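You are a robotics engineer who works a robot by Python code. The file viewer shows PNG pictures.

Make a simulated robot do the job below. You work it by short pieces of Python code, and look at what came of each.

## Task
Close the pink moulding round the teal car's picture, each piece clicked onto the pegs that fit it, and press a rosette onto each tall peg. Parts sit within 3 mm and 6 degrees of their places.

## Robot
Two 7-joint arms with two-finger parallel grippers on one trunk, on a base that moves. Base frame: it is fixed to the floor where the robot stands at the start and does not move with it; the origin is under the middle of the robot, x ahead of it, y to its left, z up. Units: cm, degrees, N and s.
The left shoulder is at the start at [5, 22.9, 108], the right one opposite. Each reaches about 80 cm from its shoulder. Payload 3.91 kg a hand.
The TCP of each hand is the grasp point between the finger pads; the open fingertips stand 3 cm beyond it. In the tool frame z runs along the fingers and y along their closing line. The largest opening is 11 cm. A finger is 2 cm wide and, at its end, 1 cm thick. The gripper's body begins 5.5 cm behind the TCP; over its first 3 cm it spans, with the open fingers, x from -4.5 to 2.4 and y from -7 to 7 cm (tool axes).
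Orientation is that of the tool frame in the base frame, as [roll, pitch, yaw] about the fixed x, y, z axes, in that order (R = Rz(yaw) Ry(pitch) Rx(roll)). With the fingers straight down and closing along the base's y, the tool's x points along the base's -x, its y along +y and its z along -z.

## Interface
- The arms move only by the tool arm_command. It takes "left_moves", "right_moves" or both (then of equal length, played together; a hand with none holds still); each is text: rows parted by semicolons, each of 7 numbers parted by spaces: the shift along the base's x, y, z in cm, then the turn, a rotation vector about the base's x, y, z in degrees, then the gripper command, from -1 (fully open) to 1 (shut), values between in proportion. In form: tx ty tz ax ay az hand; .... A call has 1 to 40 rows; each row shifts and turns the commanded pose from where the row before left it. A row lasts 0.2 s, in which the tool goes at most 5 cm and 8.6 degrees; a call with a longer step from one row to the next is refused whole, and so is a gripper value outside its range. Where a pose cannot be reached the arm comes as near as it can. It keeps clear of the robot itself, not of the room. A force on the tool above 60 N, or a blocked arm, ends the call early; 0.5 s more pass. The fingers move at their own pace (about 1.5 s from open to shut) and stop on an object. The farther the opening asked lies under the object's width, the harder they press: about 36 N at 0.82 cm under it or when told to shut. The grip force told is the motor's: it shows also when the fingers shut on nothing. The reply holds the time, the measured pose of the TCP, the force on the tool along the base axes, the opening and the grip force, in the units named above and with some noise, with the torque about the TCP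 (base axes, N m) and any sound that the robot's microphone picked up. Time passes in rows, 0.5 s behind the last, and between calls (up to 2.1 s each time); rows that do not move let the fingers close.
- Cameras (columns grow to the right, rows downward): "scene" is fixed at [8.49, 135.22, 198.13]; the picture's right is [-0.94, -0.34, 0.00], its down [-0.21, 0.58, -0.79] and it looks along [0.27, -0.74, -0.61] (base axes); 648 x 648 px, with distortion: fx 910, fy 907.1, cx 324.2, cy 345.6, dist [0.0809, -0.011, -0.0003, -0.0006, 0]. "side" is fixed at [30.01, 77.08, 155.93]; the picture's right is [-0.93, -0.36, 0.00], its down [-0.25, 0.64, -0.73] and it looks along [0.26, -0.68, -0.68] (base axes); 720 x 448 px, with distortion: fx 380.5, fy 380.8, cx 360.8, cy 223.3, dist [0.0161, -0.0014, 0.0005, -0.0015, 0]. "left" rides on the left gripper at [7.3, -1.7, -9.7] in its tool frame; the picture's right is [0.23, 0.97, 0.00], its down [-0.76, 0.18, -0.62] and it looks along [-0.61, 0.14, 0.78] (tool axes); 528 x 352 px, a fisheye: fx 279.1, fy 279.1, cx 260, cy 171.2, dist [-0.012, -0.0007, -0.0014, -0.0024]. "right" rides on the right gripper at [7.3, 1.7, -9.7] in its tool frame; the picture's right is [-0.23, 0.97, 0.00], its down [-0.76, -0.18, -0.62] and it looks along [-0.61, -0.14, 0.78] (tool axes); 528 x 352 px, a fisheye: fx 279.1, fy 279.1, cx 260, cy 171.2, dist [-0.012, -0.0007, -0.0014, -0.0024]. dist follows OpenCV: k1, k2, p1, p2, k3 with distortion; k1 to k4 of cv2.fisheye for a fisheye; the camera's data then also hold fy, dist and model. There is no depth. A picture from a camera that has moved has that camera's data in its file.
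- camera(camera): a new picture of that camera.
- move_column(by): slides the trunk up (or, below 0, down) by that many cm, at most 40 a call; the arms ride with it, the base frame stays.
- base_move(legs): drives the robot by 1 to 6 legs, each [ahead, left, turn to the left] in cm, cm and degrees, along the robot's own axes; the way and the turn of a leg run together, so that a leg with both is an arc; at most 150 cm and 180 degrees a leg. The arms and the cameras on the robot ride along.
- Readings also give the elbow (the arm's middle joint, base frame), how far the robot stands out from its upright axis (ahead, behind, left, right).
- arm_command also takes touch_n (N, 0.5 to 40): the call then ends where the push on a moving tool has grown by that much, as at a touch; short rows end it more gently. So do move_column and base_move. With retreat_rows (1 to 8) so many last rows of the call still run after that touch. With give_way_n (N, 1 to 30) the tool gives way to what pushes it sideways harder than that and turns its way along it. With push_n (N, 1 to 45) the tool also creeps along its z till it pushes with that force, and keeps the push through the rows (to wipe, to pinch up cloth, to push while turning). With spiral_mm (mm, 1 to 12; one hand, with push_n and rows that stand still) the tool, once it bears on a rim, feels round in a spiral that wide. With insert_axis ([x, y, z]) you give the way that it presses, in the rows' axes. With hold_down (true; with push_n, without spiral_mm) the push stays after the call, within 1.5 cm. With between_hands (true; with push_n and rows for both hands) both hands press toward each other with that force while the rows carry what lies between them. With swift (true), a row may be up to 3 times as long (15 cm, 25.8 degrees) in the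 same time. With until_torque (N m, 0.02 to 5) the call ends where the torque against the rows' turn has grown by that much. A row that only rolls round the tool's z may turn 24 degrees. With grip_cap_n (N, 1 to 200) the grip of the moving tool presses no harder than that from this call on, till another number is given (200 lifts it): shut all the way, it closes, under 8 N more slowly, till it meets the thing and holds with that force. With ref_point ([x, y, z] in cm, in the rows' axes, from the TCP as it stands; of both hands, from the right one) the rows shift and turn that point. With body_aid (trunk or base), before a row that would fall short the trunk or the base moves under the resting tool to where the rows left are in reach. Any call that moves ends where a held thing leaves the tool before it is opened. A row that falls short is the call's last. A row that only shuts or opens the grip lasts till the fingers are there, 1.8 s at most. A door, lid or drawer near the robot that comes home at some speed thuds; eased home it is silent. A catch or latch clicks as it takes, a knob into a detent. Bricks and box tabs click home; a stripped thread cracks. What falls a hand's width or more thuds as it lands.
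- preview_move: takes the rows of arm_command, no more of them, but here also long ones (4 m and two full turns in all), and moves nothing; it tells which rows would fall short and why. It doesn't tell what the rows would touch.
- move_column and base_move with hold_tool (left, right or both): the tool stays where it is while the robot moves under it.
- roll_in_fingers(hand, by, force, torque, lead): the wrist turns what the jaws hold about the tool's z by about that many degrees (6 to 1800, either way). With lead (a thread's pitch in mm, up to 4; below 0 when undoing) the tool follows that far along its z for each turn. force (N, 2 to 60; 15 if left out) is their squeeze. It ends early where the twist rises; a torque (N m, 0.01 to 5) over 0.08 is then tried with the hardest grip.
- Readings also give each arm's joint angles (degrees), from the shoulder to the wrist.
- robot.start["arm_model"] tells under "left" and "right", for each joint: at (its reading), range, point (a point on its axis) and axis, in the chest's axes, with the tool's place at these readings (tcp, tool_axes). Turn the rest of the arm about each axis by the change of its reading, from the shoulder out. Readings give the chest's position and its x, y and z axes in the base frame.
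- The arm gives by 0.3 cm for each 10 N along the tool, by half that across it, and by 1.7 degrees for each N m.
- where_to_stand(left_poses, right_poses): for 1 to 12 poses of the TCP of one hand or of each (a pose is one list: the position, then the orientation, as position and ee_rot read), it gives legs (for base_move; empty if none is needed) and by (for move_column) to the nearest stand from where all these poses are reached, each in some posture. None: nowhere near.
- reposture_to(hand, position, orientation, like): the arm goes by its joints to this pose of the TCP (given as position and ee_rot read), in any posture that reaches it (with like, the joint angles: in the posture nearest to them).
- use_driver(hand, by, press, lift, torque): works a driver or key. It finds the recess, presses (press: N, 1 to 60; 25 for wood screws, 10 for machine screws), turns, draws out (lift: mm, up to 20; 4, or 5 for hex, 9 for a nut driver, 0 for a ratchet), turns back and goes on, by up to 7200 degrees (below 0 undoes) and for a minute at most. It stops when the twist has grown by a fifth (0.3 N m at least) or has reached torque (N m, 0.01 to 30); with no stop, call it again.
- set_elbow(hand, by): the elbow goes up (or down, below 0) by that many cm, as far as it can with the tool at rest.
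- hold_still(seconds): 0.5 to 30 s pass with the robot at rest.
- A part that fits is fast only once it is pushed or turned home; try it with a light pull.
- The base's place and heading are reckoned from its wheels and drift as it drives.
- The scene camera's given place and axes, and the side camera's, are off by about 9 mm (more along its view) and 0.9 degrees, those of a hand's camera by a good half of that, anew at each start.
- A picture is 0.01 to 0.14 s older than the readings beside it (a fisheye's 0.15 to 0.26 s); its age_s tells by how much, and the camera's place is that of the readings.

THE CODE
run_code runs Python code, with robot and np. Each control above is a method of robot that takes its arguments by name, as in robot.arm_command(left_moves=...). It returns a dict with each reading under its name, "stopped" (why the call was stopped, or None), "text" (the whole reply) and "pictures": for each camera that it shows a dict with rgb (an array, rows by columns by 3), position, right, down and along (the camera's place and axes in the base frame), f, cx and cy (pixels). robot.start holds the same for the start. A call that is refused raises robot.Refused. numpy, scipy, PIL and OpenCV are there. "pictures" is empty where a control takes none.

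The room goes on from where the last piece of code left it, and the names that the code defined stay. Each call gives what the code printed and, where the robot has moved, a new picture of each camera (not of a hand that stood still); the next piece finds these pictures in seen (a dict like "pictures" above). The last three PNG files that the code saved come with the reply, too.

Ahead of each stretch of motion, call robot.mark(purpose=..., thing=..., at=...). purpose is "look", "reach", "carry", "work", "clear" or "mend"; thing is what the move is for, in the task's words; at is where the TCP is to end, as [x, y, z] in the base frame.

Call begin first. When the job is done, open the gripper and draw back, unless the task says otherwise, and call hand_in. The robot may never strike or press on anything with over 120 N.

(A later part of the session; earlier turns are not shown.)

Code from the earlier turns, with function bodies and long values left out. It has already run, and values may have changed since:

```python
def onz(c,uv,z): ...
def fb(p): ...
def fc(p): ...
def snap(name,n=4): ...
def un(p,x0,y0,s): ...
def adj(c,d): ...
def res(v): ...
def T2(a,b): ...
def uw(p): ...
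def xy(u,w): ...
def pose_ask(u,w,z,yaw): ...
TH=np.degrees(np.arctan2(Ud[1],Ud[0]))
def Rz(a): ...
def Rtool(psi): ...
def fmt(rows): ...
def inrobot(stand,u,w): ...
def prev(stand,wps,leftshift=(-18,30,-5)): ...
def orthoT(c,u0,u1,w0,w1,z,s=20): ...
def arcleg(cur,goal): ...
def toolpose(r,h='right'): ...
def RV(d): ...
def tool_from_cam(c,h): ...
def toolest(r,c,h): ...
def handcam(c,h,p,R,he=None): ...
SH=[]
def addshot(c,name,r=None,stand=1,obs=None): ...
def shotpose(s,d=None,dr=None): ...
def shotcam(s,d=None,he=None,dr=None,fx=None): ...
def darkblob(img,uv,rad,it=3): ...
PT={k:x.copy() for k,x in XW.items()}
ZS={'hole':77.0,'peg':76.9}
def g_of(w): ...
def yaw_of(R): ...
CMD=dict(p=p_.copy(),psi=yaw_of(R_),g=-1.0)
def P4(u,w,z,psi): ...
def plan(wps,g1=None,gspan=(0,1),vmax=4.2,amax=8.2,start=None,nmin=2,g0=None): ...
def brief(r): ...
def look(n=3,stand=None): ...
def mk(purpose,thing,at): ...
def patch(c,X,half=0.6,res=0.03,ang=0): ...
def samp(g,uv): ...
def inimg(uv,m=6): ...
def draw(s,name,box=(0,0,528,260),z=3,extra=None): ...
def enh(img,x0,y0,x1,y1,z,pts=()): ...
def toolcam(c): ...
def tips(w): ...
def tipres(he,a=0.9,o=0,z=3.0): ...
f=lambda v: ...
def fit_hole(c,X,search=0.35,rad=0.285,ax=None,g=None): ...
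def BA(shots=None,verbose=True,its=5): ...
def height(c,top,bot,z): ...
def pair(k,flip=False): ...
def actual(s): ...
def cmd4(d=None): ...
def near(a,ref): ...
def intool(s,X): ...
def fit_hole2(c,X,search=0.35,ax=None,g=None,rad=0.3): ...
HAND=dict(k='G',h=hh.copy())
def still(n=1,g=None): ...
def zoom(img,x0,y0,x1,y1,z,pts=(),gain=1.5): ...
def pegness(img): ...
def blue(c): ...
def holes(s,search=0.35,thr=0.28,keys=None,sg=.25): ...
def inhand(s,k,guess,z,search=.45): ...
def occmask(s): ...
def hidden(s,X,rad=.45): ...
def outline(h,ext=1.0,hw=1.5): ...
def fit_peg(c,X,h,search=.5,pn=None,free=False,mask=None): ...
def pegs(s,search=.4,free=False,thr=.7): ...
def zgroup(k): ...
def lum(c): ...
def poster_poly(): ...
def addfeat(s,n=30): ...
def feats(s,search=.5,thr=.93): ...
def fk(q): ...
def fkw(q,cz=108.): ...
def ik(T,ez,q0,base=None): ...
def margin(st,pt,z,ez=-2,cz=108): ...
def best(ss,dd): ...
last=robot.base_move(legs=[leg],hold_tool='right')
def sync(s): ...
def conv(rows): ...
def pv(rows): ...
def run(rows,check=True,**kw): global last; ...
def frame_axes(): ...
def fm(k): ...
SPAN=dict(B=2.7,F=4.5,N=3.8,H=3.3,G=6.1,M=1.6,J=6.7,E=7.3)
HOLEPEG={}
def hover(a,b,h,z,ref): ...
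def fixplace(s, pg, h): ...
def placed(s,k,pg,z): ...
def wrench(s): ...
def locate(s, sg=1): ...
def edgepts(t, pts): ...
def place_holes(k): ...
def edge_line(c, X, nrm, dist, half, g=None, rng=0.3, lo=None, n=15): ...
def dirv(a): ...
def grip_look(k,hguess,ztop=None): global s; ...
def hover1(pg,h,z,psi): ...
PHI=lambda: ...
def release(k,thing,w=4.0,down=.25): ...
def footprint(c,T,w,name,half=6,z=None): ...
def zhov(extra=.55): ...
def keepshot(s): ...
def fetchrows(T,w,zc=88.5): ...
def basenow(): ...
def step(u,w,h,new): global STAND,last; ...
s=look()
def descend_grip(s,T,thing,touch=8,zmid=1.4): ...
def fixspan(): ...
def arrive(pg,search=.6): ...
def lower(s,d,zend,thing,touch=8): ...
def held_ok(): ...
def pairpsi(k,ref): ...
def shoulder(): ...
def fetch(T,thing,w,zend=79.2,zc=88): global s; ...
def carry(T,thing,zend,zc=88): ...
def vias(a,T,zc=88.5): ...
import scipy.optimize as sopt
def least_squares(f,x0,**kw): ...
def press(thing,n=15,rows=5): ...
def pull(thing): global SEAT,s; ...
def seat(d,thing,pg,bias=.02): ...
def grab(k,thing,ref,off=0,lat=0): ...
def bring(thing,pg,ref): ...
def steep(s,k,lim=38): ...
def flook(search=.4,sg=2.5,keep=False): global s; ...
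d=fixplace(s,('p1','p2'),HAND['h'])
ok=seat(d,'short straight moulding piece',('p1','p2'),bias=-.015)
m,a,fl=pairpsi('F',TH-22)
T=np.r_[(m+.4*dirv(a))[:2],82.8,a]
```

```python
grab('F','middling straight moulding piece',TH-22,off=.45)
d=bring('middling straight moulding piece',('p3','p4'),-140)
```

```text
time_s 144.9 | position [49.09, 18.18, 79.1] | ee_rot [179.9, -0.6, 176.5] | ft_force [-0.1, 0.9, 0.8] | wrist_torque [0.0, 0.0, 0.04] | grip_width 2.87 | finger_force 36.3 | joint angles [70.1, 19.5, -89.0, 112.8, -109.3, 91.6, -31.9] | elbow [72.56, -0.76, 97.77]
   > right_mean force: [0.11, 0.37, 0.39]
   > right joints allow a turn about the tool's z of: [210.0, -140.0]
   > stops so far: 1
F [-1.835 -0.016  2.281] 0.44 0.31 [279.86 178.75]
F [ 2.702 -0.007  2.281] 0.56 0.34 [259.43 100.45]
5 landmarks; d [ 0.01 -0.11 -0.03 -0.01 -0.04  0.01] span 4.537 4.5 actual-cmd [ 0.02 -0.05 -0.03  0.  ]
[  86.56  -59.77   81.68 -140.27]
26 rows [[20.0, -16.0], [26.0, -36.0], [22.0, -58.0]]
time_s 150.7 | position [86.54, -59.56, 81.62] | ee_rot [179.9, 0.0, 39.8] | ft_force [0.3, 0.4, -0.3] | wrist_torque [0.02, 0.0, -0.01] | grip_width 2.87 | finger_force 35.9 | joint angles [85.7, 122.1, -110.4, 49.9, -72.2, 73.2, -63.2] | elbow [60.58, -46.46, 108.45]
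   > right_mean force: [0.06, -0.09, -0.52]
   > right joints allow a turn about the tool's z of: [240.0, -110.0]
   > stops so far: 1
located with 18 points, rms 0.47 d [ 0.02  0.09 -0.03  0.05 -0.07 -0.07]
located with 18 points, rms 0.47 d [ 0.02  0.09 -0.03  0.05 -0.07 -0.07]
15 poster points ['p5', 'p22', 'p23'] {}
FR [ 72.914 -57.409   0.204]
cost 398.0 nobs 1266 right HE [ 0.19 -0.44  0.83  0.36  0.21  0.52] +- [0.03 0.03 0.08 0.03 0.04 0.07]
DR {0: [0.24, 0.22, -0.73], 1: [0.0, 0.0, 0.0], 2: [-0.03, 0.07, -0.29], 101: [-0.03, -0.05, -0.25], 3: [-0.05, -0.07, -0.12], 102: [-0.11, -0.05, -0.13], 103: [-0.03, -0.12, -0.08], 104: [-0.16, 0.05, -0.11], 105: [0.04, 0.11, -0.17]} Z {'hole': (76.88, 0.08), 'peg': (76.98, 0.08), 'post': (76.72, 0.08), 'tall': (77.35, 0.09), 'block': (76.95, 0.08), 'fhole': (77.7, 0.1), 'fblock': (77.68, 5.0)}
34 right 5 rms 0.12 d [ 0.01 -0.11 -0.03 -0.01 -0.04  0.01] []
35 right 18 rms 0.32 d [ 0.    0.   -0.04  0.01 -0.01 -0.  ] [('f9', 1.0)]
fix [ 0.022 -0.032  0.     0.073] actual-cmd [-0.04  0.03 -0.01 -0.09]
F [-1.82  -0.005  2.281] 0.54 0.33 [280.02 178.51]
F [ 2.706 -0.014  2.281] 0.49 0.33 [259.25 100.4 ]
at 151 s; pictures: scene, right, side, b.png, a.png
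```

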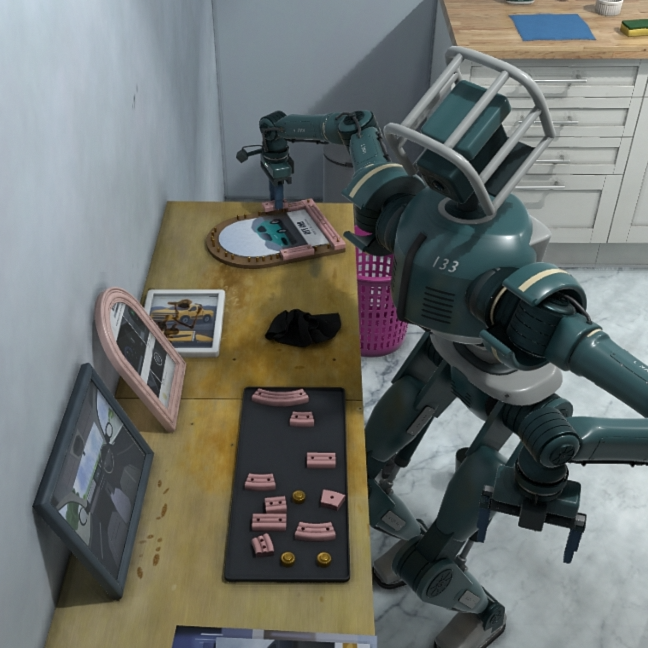

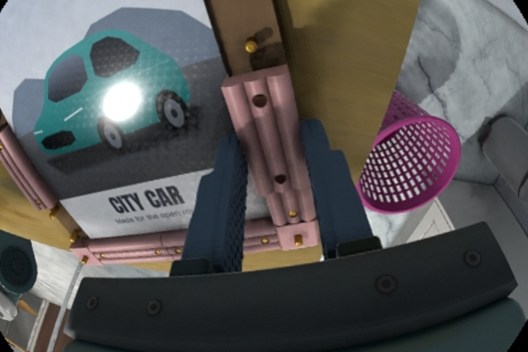

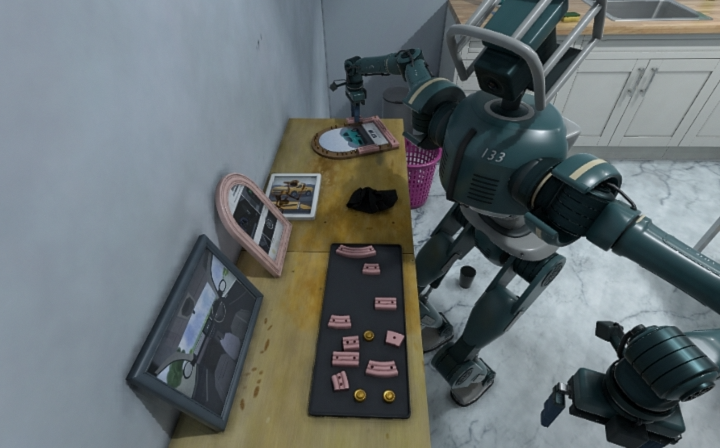

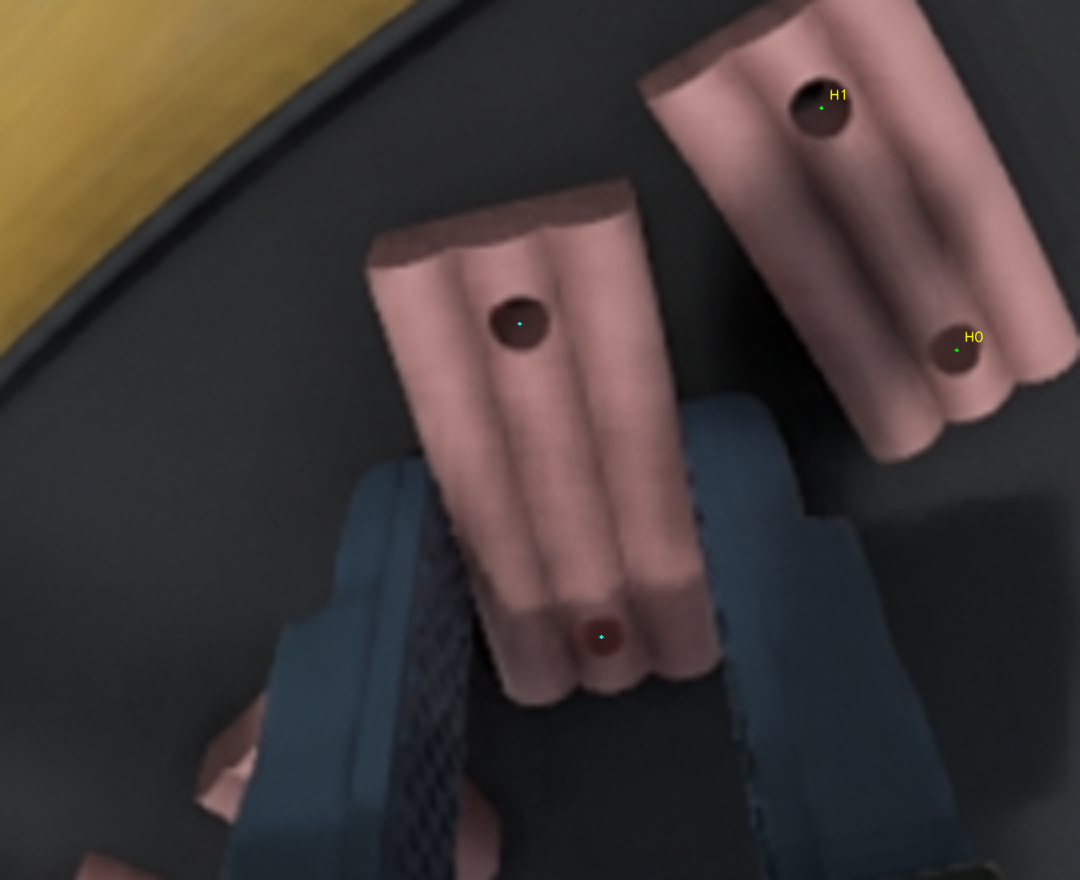

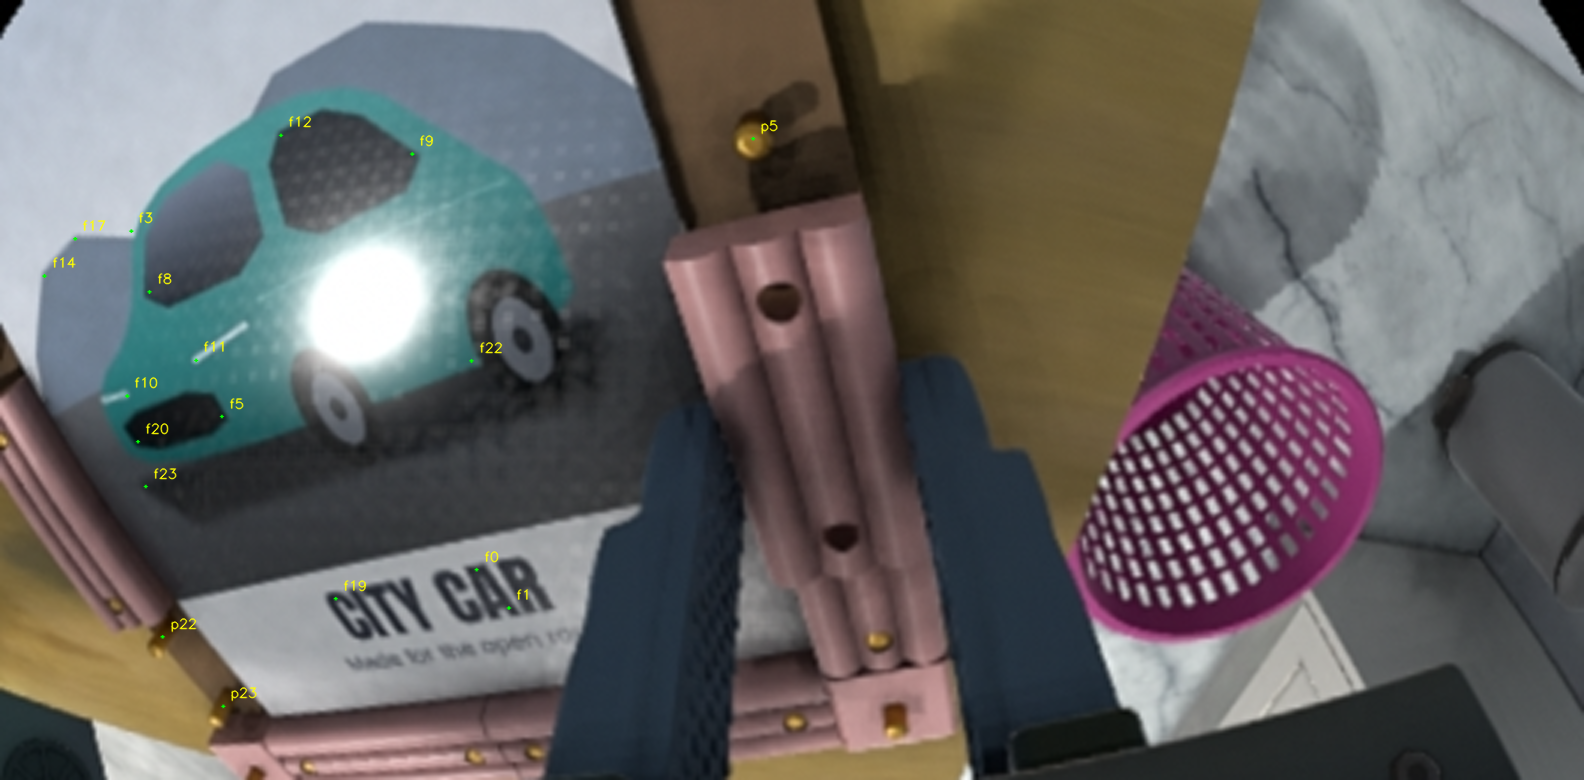

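```python
print(intool(s,[fm('p5'),onz(shotcam(s),s['obs']['p5'][0],ZS['peg'])[0]]))
ok=seat(d,'middling straight moulding piece',('p3','p4'),bias=-.015); print(ok)
```

```text
[[4.69678676 0.02714663 4.69808393]
 [4.66213218 0.0093229  4.69799554]]
time_s 152.5 | position [86.64, -59.63, 80.0] | ee_rot [179.8, -0.1, 39.8] | ft_force [0.9, -0.4, 1.5] | wrist_torque [0.0, -0.03, 0.01] | grip_width 2.87 | finger_force 36.2 | joint angles [88.5, 121.1, -114.1, 48.3, -71.8, 71.6, -63.9] | elbow [61.36, -45.75, 107.81]
   > right joints allow a turn about the tool's z of: [240.0, -110.0]
   > stops so far: 1
located with 19 points, rms 0.30 d [-0.08  0.13  0.01  0.1  -0.07 -0.21]
located with 19 points, rms 0.29 d [-0.08  0.13  0.01  0.1  -0.06 -0.21]
16 poster points ['p5', 'p22', 'p23'] {}
lowered to 80.08 (wanted 80.02) fix [ 0.055 -0.014  0.     0.194]
time_s 153.7 | position [86.78, -59.55, 79.82] | ee_rot [179.9, -0.4, 39.7] | ft_force [1.8, -0.7, 16.8] | wrist_torque [0.08, 0.06, 0.03] | grip_width 2.87 | finger_force 36.0 | joint angles [89.2, 120.7, -114.9, 47.3, -71.4, 71.6, -64.5] | elbow [61.52, -45.98, 107.58]
   > right_mean force: [1.9, -0.99, 10.24]
   > right joints allow a turn about the tool's z of: [250.0, -100.0]
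   > heard: snap
   > stops so far: 1
located with 19 points, rms 0.26 d [-0.12  0.08  0.02  0.06  0.03 -0.04]
located with 19 points, rms 0.26 d [-0.12  0.08  0.02  0.05  0.03 -0.04]
16 poster points ['p5', 'p22', 'p23'] {}
F tool [  1.1   1.7 -16.8] contact at x,y [-0.16 -0.9 ]
top of the piece at 77.66
time_s 155.0 | position [86.78, -59.63, 80.29] | ee_rot [179.9, -0.1, 39.8] | ft_force [0.6, 0.9, 0.5] | wrist_torque [0.01, -0.04, 0.04] | grip_width 2.87 | finger_force 35.4 | joint angles [87.7, 121.2, -113.5, 48.5, -71.5, 71.9, -64.0] | elbow [61.26, -46.26, 108.16]
   > right_mean force: [0.19, 0.58, -0.43]
   > right joints allow a turn about the tool's z of: [250.0, -110.0]
   > heard: pop
   > stops so far: 1
located with 18 points, rms 0.36 d [-0.17  0.05 -0.02  0.11  0.05 -0.01]
located with 18 points, rms 0.35 d [-0.17  0.05 -0.01  0.1   0.03 -0.  ]
15 poster points ['p5', 'p22', 'p23'] {}
hand rose 0.45 by the readings, 0.42 against the board
pull -0.43
False
at 155 s; pictures: scene, right, side, b.png
```

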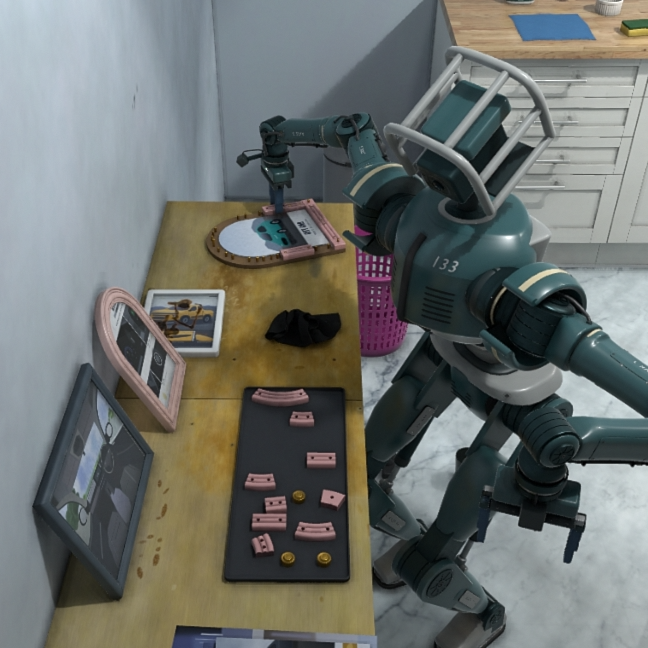

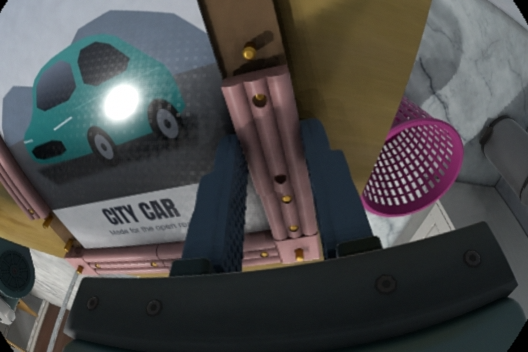

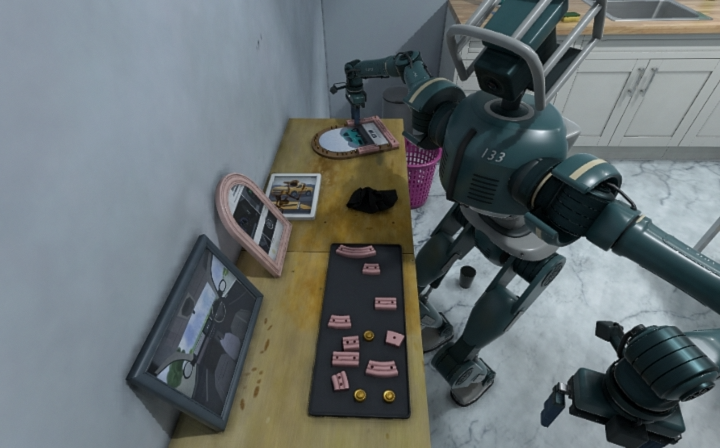

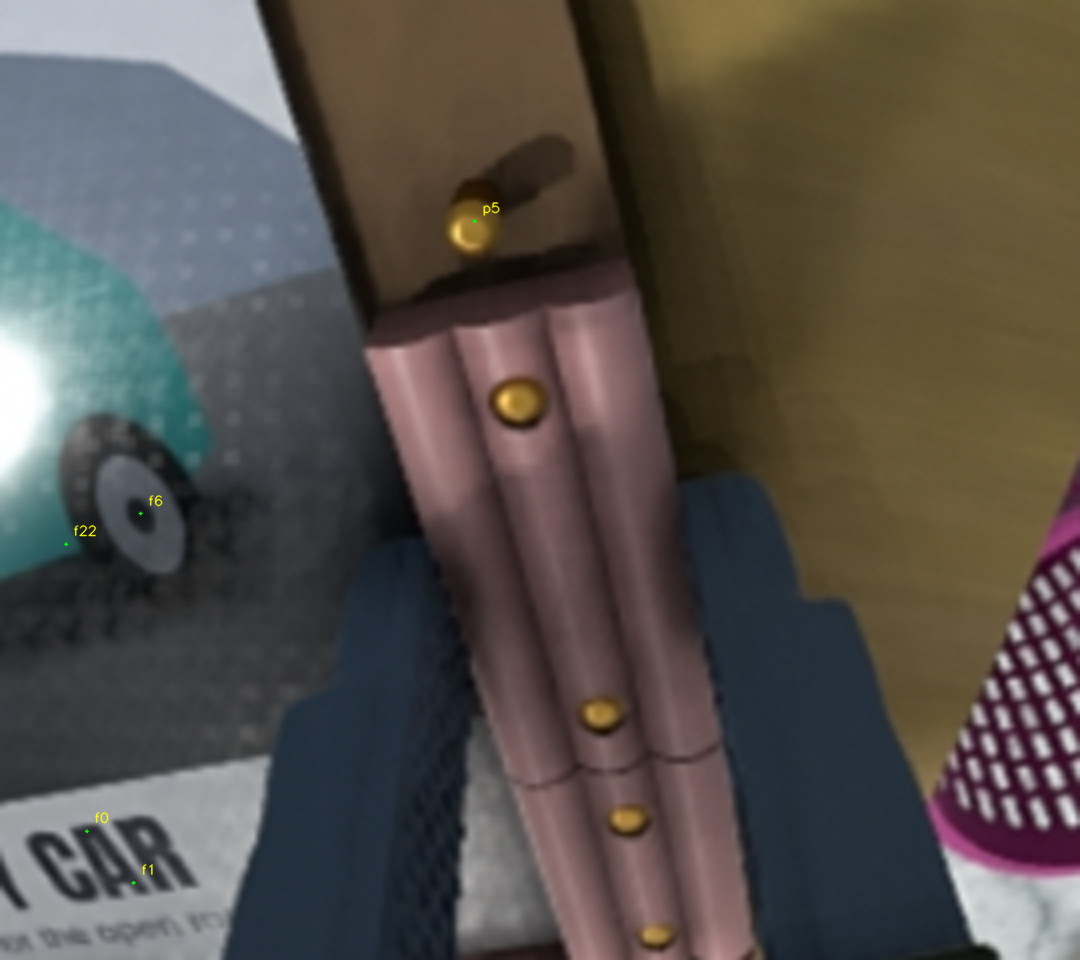

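```python
sync(s); mk('mend','middling straight moulding piece, lifted clear',np.r_[CMD['p'][:2],81.6])
run(plan([cmd4()+[0,0,1.3,0]],vmax=.6)+still(2),check=False); flook(); inhand(s,'F',HAND['h'],HAND['h'][0,2],.2)
d=fixplace(s,('p3','p4'),HAND['h']); print(d)
def press(thing,depth=.8):
    # plain rows, so that the commanded depth is known
    global ZC
    a=actual(s); mk('work',thing+', pressed home',a); zs=77.66+HAND['h'][0,2]+(.06 if HAND['k'] in 'DKL' else 0)
    dz=CMD['p'][2]-(zs-depth)
    r=run([[0,0,-dz*f,0,0,0,1] for f in(.3,.3,.25,.15)]+still(2),check=False); flook(sg=3); wrench(s)
    print('top of the piece at %.2f'%(actual(s)[2]-HAND['h'][0,2])); draw(s,'b.png',(130,0,400,240),4)
    return 'snap' in r['text']
def pull(thing,over=.2):
    global s,SEAT
    SEAT=actual(s).copy(); z0=s['p'][2]; up=SEAT[2]+over-CMD['p'][2]
    mk('work',thing+', light pull',SEAT+[0,0,over,0])
    r=run([[0,0,up*f,0,0,0,1] for f in(.45,.35,.2)]+still(3),check=False)
    flook(sg=4); print('hand rose %.2f by the readings, %.2f against the board'%(s['p'][2]-z0,actual(s)[2]-SEAT[2]))
    return held_ok() and 'pop' not in r['text']
def seat(d,thing,pg,bias=.02):
    zend=77.72+HAND['h'][0,2]+.08
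    r=lower(s,d+np.r_[bias*dirv(CMD['psi']),0],zend,thing+', onto its pegs'); flook(sg=3); z=actual(s)[2]
    print('lowered to %.2f (wanted %.2f)'%(z,zend),'fix',np.round(fixplace(s,pg,HAND['h']),3))
    if z>zend+.3: print('NOT DOWN'); wrench(s); draw(s,'a.png',(130,0,400,240),4); return False
    if r['stopped']: sync(s)
    sn=press(thing) or 'snap' in r['text']
    if not sn: print('NO SNAP'); return False
    return pull(thing)
ok=seat(d,'middling straight moulding piece',('p3','p4'),bias=-.015); print(ok)
```

```text
time_s 156.5 | position [86.65, -59.7, 81.76] | ee_rot [179.9, -0.1, 39.8] | ft_force [0.4, -0.8, -0.5] | wrist_torque [-0.01, -0.01, 0.03] | grip_width 2.87 | finger_force 36.0 | joint angles [85.2, 121.8, -110.5, 49.5, -71.4, 73.1, -63.5] | elbow [60.99, -46.17, 108.82]
   > right_mean force: [0.1, 0.48, -0.01]
   > right joints allow a turn about the tool's z of: [260.0, -110.0]
   > stops so far: 1
located with 18 points, rms 0.33 d [-0.    0.09 -0.04  0.02  0.03  0.02]
located with 18 points, rms 0.33 d [-0.    0.09 -0.04  0.02  0.03  0.02]
15 poster points ['p5', 'p22', 'p23'] {}
F [-1.82  -0.005  2.281] 0.53 0.33 [280.02 178.5 ]
F [ 2.706 -0.012  2.281] 0.48 0.33 [259.28 100.4 ]
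[ 0.00499436 -0.0174011   0.         -0.03167709]
time_s 158.4 | position [86.63, -59.64, 79.99] | ee_rot [179.9, -0.1, 39.8] | ft_force [0.9, -1.4, 0.9] | wrist_torque [-0.01, -0.03, -0.01] | grip_width 2.87 | finger_force 36.3 | joint angles [88.0, 120.9, -114.5, 48.0, -71.0, 71.4, -64.2] | elbow [61.38, -46.09, 108.14]
   > right joints allow a turn about the tool's z of: [250.0, -110.0]
   > stops so far: 1
located with 19 points, rms 0.31 d [ 0.    0.06 -0.01  0.06  0.1   0.  ]
located with 19 points, rms 0.30 d [ 0.    0.06 -0.01  0.06  0.1   0.01]
16 poster points ['p5', 'p22', 'p23'] {}
lowered to 80.09 (wanted 80.08) fix [-0.018  0.011  0.     0.045]
time_s 159.6 | position [86.76, -59.62, 79.85] | ee_rot [179.8, -0.3, 39.8] | ft_force [0.4, -1.2, 19.3] | wrist_torque [0.07, 0.0, 0.03] | grip_width 2.87 | finger_force 36.1 | joint angles [88.8, 120.5, -115.4, 47.0, -70.6, 71.3, -64.8] | elbow [61.59, -46.02, 107.57]
   > right_mean force: [0.49, -0.71, 18.59]
   > right joints allow a turn about the tool's z of: [250.0, -100.0]
   > heard: snap
   > stops so far: 1
located with 19 points, rms 0.26 d [-0.02  0.07  0.01  0.1  -0.01 -0.08]
located with 19 points, rms 0.26 d [-0.02  0.07  0.01  0.1  -0.   -0.08]
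16 poster points ['p5', 'p22', 'p23'] {}
F tool [ -0.3   1.2 -19.3] contact at x,y [ 0.28 -0.47]
top of the piece at 77.67
time_s 160.9 | position [86.79, -59.61, 79.87] | ee_rot [179.8, -0.2, 39.8] | ft_force [-0.2, 0.3, -4.3] | wrist_torque [0.04, -0.09, 0.02] | grip_width 2.87 | finger_force 35.8 | joint angles [87.8, 120.9, -114.5, 48.2, -70.7, 71.2, -64.2] | elbow [61.75, -45.97, 107.94]
   > right_mean force: [-0.4, 0.28, -4.25]
   > right joints allow a turn about the tool's z of: [250.0, -110.0]
   > stops so far: 1
located with 19 points, rms 0.27 d [-0.04  0.06 -0.01  0.17  0.04 -0.09]
located with 19 points, rms 0.27 d [-0.04  0.06 -0.01  0.16  0.04 -0.09]
16 poster points ['p5', 'p22', 'p23'] {}
hand rose 0.02 by the readings, 0.00 against the board
pull -4.25
True
at 161 s; pictures: scene, right, side, b.png
```

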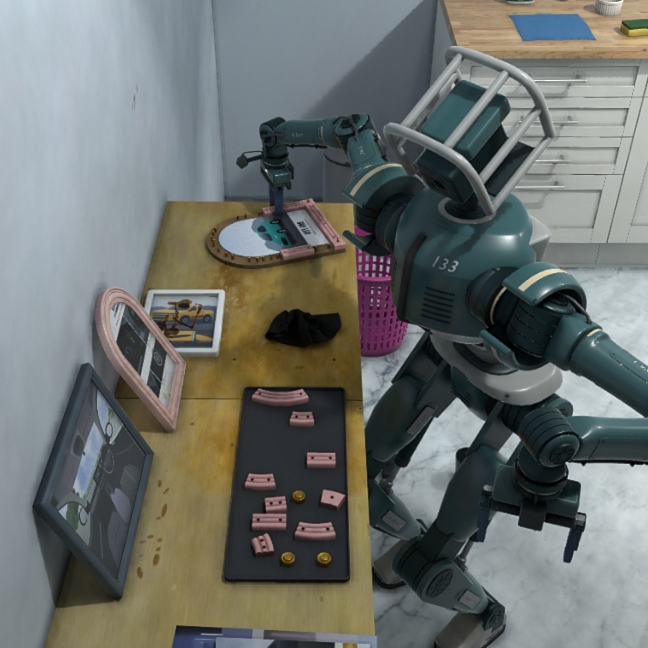

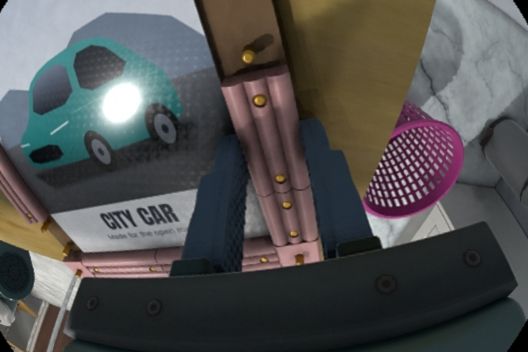

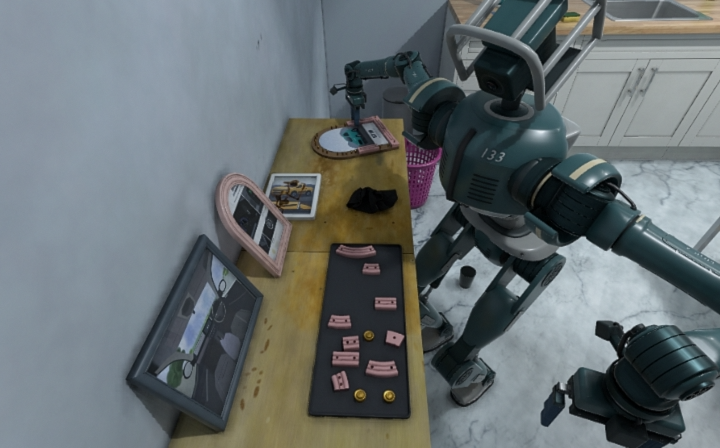

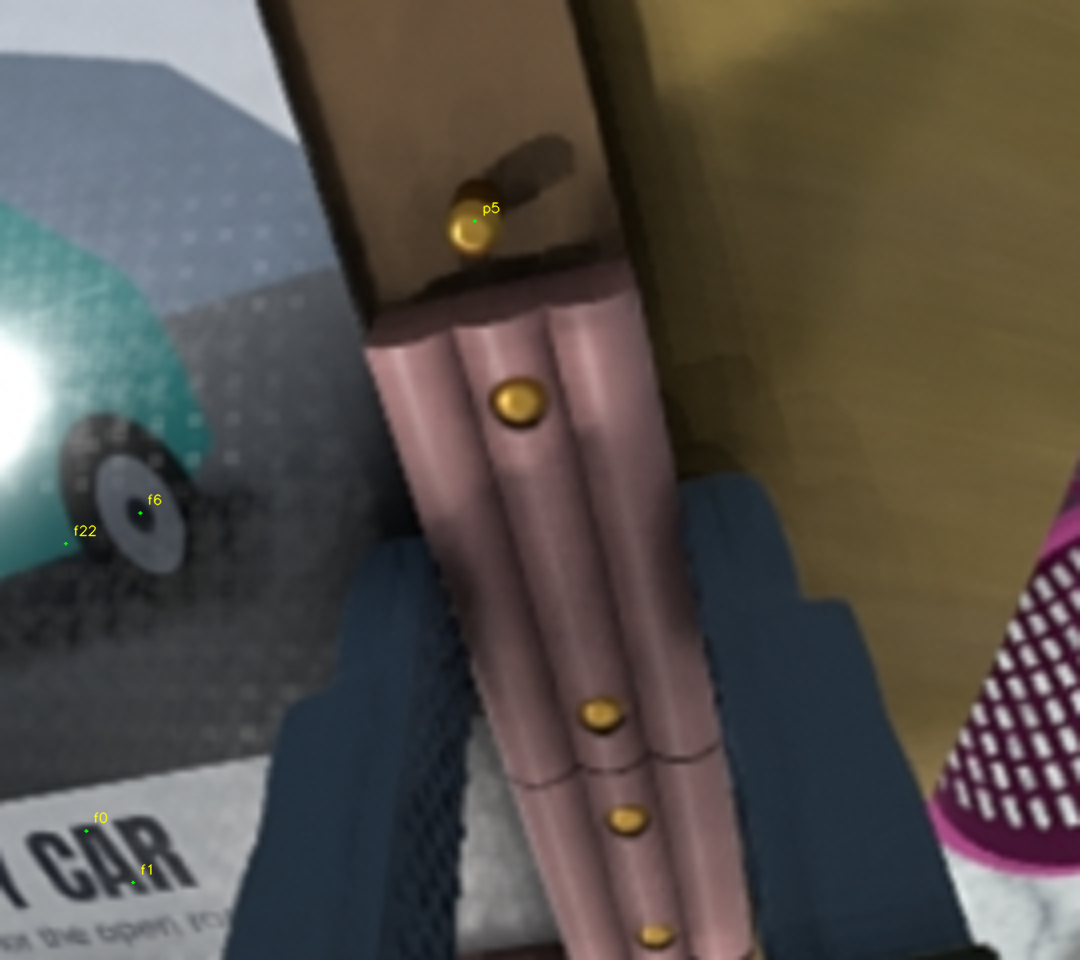

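```python
release('F','middling straight moulding piece',3.7,.2)
m,a,fl=pairpsi('N',TH); T=np.r_[(m+1.95*dirv(a))[:2],82.8,a]
fetch(T,'third straight piece of the right side',3.7); footprint(shotcam(s),T,3.7,'a.png')
```

```text
time_s 161.6 | position [86.79, -59.71, 79.83] | ee_rot [179.8, -0.3, 39.8] | ft_force [-0.5, -1.2, -0.2] | wrist_torque [0.03, -0.02, 0.0] | grip_width 3.67 | finger_force 0.2 | joint angles [88.2, 120.8, -114.9, 47.8, -70.6, 71.1, -64.5] | elbow [61.33, -46.23, 107.88]
   > right joints allow a turn about the tool's z of: [250.0, -110.0]
   > stops so far: 1
30 rows [[22.0, -58.0], [26.0, -36.0], [20.0, -16.0]]
time_s 168.1 | position [52.0, 40.03, 82.74] | ee_rot [180.0, -0.3, -161.6] | ft_force [-0.7, -0.2, -0.9] | wrist_torque [0.01, -0.02, -0.02] | grip_width 3.67 | finger_force 0.0 | joint angles [79.6, -13.6, -83.6, 42.8, -103.0, 88.6, -90.6] | elbow [59.34, 10.84, 103.12]
   > right_mean force: [0.27, 0.27, -0.22]
   > right joints allow a turn about the tool's z of: [270.0, -80.0]
   > stops so far: 1
{'H0': (0.56, [0.03, 0.11]), 'I0': (0.57, [0.03, 0.05]), 'I1': (0.57, [0.02, 0.06]), 'M0': (0.59, [0.04, 0.06]), 'M1': (0.58, [0.03, 0.05]), 'N0': (0.58, [0.05, 0.05]), 'N1': (0.6, [0.04, 0.05]), 'Q0': (0.51, [0.07, 0.04]), 'Q1': (0.55, [0.07, 0.05])}
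FR [ 72.905 -57.408   0.19 ]
cost 402.2 nobs 1284 right HE [ 0.19 -0.44  0.83  0.36  0.21  0.53] +- [0.03 0.03 0.08 0.03 0.04 0.07]
DR {0: [0.24, 0.21, -0.72], 1: [0.0, 0.0, 0.0], 2: [-0.03, 0.07, -0.29], 101: [-0.03, -0.05, -0.26], 3: [-0.05, -0.1, -0.09], 102: [-0.12, -0.05, -0.14], 103: [-0.03, -0.11, -0.08], 104: [-0.16, 0.06, -0.11], 105: [0.03, 0.11, -0.18]} Z {'hole': (76.87, 0.08), 'peg': (76.97, 0.08), 'post': (76.72, 0.08), 'tall': (77.35, 0.09), 'block': (76.94, 0.08), 'fhole': (77.7, 0.1), 'fblock': (77.68, 5.0)}
35 right 18 rms 0.32 d [ 0.    0.   -0.04  0.01 -0.01 -0.  ] [('f9', 1.0)]
36 right 9 rms 0.11 d [-0.03 -0.03  0.02 -0.05  0.02  0.05] []
at 168 s; pictures: scene, right, side, b.png, a.png
```

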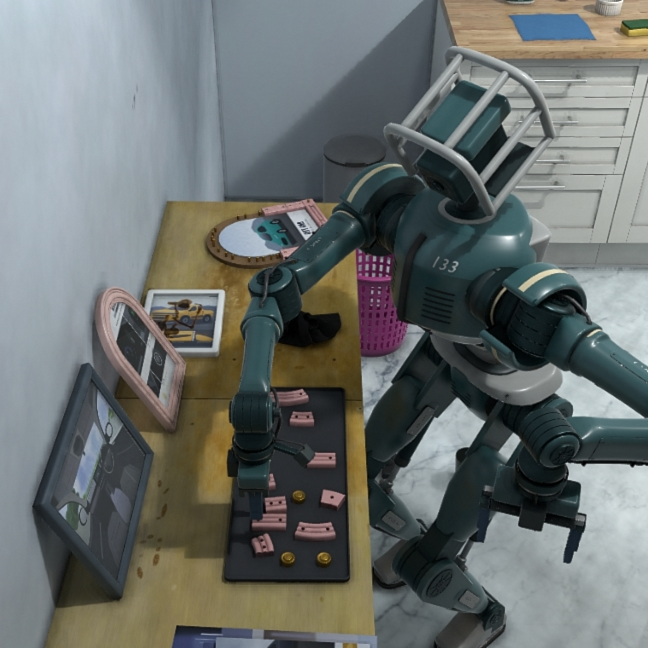

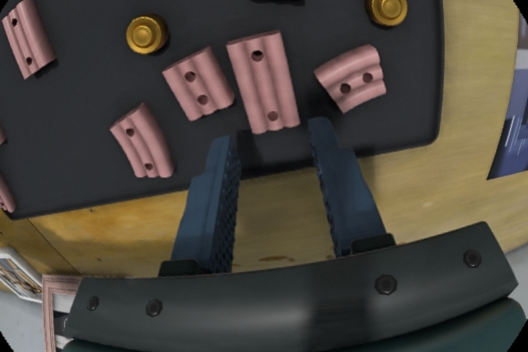

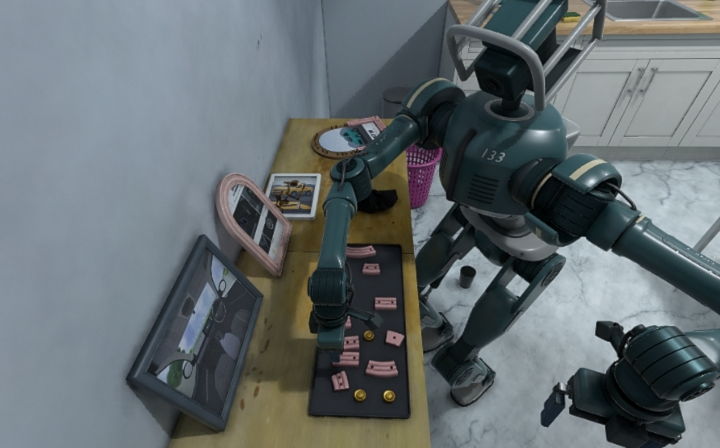

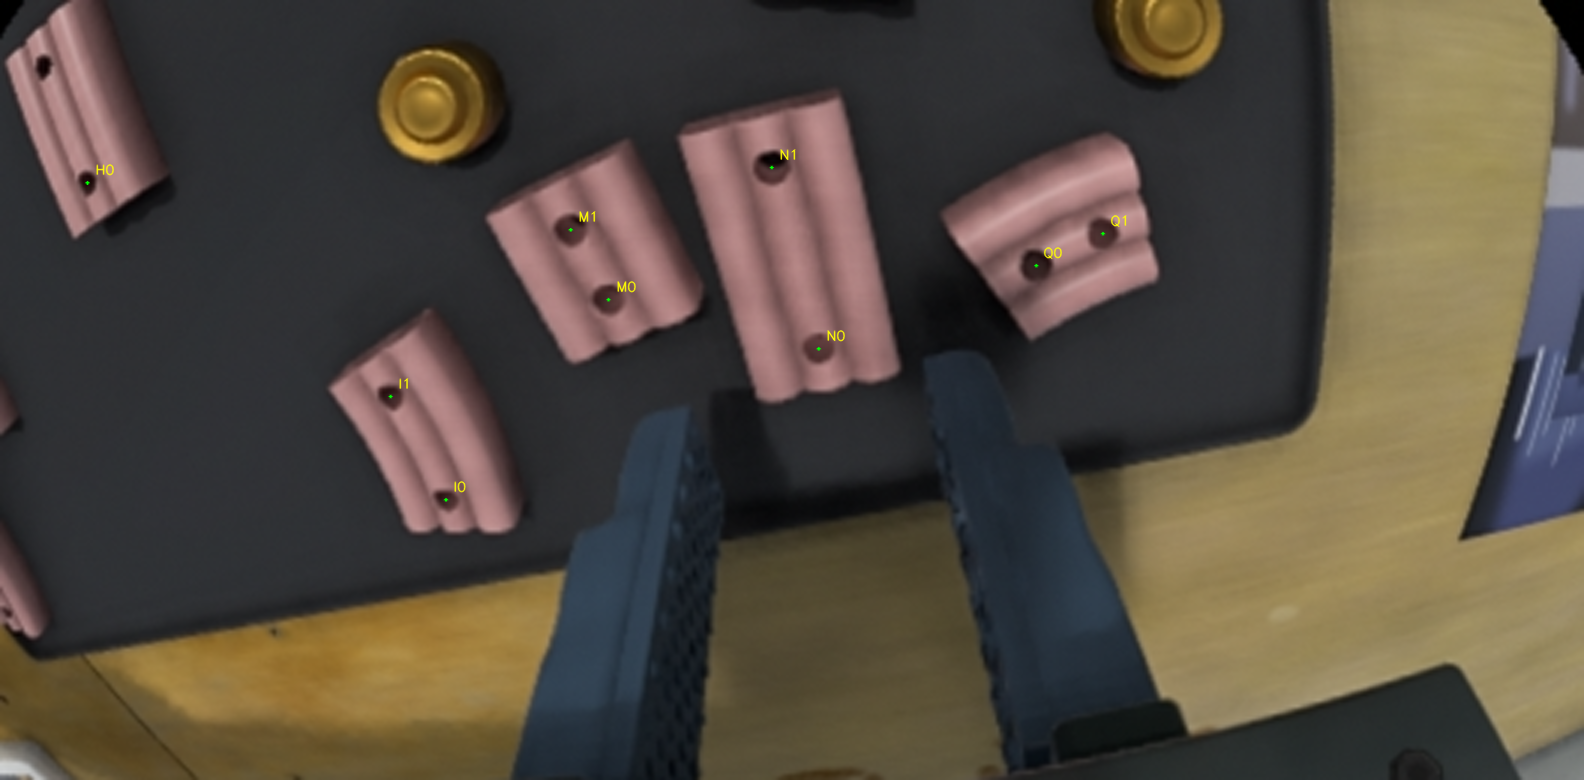

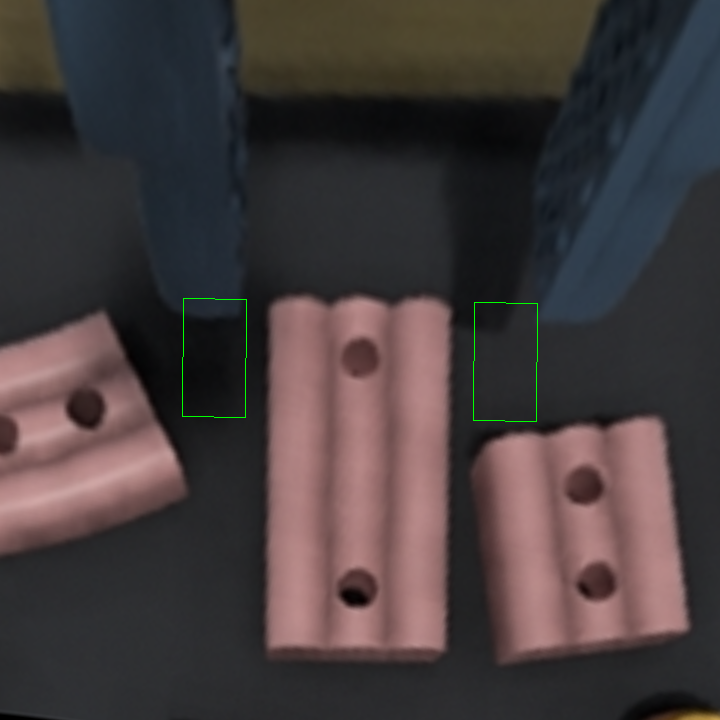

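```python
grab('N','third straight piece of the right side',TH,off=1.88)
d=bring('third straight piece of the right side',('p5','p6'),-140)
```

```text
time_s 170.7 | position [51.92, 40.08, 79.02] | ee_rot [180.0, -0.3, -161.2] | ft_force [0.5, 0.8, 0.5] | wrist_torque [0.02, 0.01, -0.03] | grip_width 2.93 | finger_force 36.2 | joint angles [76.3, -14.8, -85.5, 39.4, -104.3, 84.8, -92.7] | elbow [58.89, 10.91, 101.13]
   > right_mean force: [0.18, -0.02, 0.03]
   > right joints allow a turn about the tool's z of: [270.0, -80.0]
   > stops so far: 1
N [-0.003 -0.014  2.316] 0.56 0.32 [272.61 150.11]
N [3.818 0.027 2.316] 0.56 0.33 [253.93  76.66]
6 landmarks; d [ 0.05 -0.05 -0.04  0.    0.03 -0.04] span 3.821 3.8 actual-cmd [ 0.05 -0.05  0.01  0.19]
[  90.15  -56.79   81.72 -139.8 ]
30 rows [[21.0, -16.0], [26.0, -36.0], [23.0, -58.0]]
time_s 177.3 | position [90.17, -56.62, 81.58] | ee_rot [179.9, -0.1, 40.2] | ft_force [-0.3, 0.4, 0.5] | wrist_torque [-0.02, 0.01, -0.01] | grip_width 2.93 | finger_force 35.5 | joint angles [82.5, 115.7, -111.1, 47.7, -68.0, 72.0, -60.6] | elbow [63.68, -44.75, 109.14]
   > right_mean force: [-0.16, -0.23, -0.32]
   > right joints allow a turn about the tool's z of: [240.0, -110.0]
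   > stops so far: 1
located with 18 points, rms 0.28 d [-0.05  0.11  0.04 -0.04  0.    0.15]
located with 18 points, rms 0.28 d [-0.05  0.11  0.04 -0.03  0.01  0.15]
15 poster points ['p7', 'p18', 'p19'] {}
FR [ 72.91  -57.409   0.197]
cost 414.7 nobs 1332 right HE [ 0.19 -0.44  0.83  0.36  0.22  0.52] +- [0.03 0.03 0.08 0.03 0.04 0.07]
DR {0: [0.24, 0.21, -0.72], 1: [0.0, 0.0, 0.0], 2: [-0.03, 0.07, -0.29], 101: [-0.03, -0.06, -0.24], 3: [-0.05, -0.09, -0.1], 102: [-0.1, -0.03, -0.15], 103: [-0.03, -0.11, -0.08], 104: [-0.17, 0.04, -0.1], 105: [0.04, 0.11, -0.18], 106: [-0.24, -0.2, 0.04]} Z {'hole': (76.87, 0.08), 'peg': (76.97, 0.08), 'post': (76.72, 0.08), 'tall': (77.35, 0.09), 'block': (76.94, 0.08), 'fhole': (77.7, 0.1), 'fblock': (77.68, 5.0)}
37 right 6 rms 0.15 d [ 0.05 -0.05 -0.04  0.    0.03 -0.04] []
38 right 18 rms 0.23 d [-0.   -0.    0.03 -0.01  0.01  0.  ] []
fix [-0.011 -0.115  0.     0.035] actual-cmd [ 0.    0.11 -0.04 -0.04]
N [ 0.011 -0.019  2.316] 0.54 0.33 [272.43 149.89]
N [3.826 0.017 2.316] 0.53 0.33 [253.65  76.55]
at 177 s; pictures: scene, right, side, b.png, a.png
```

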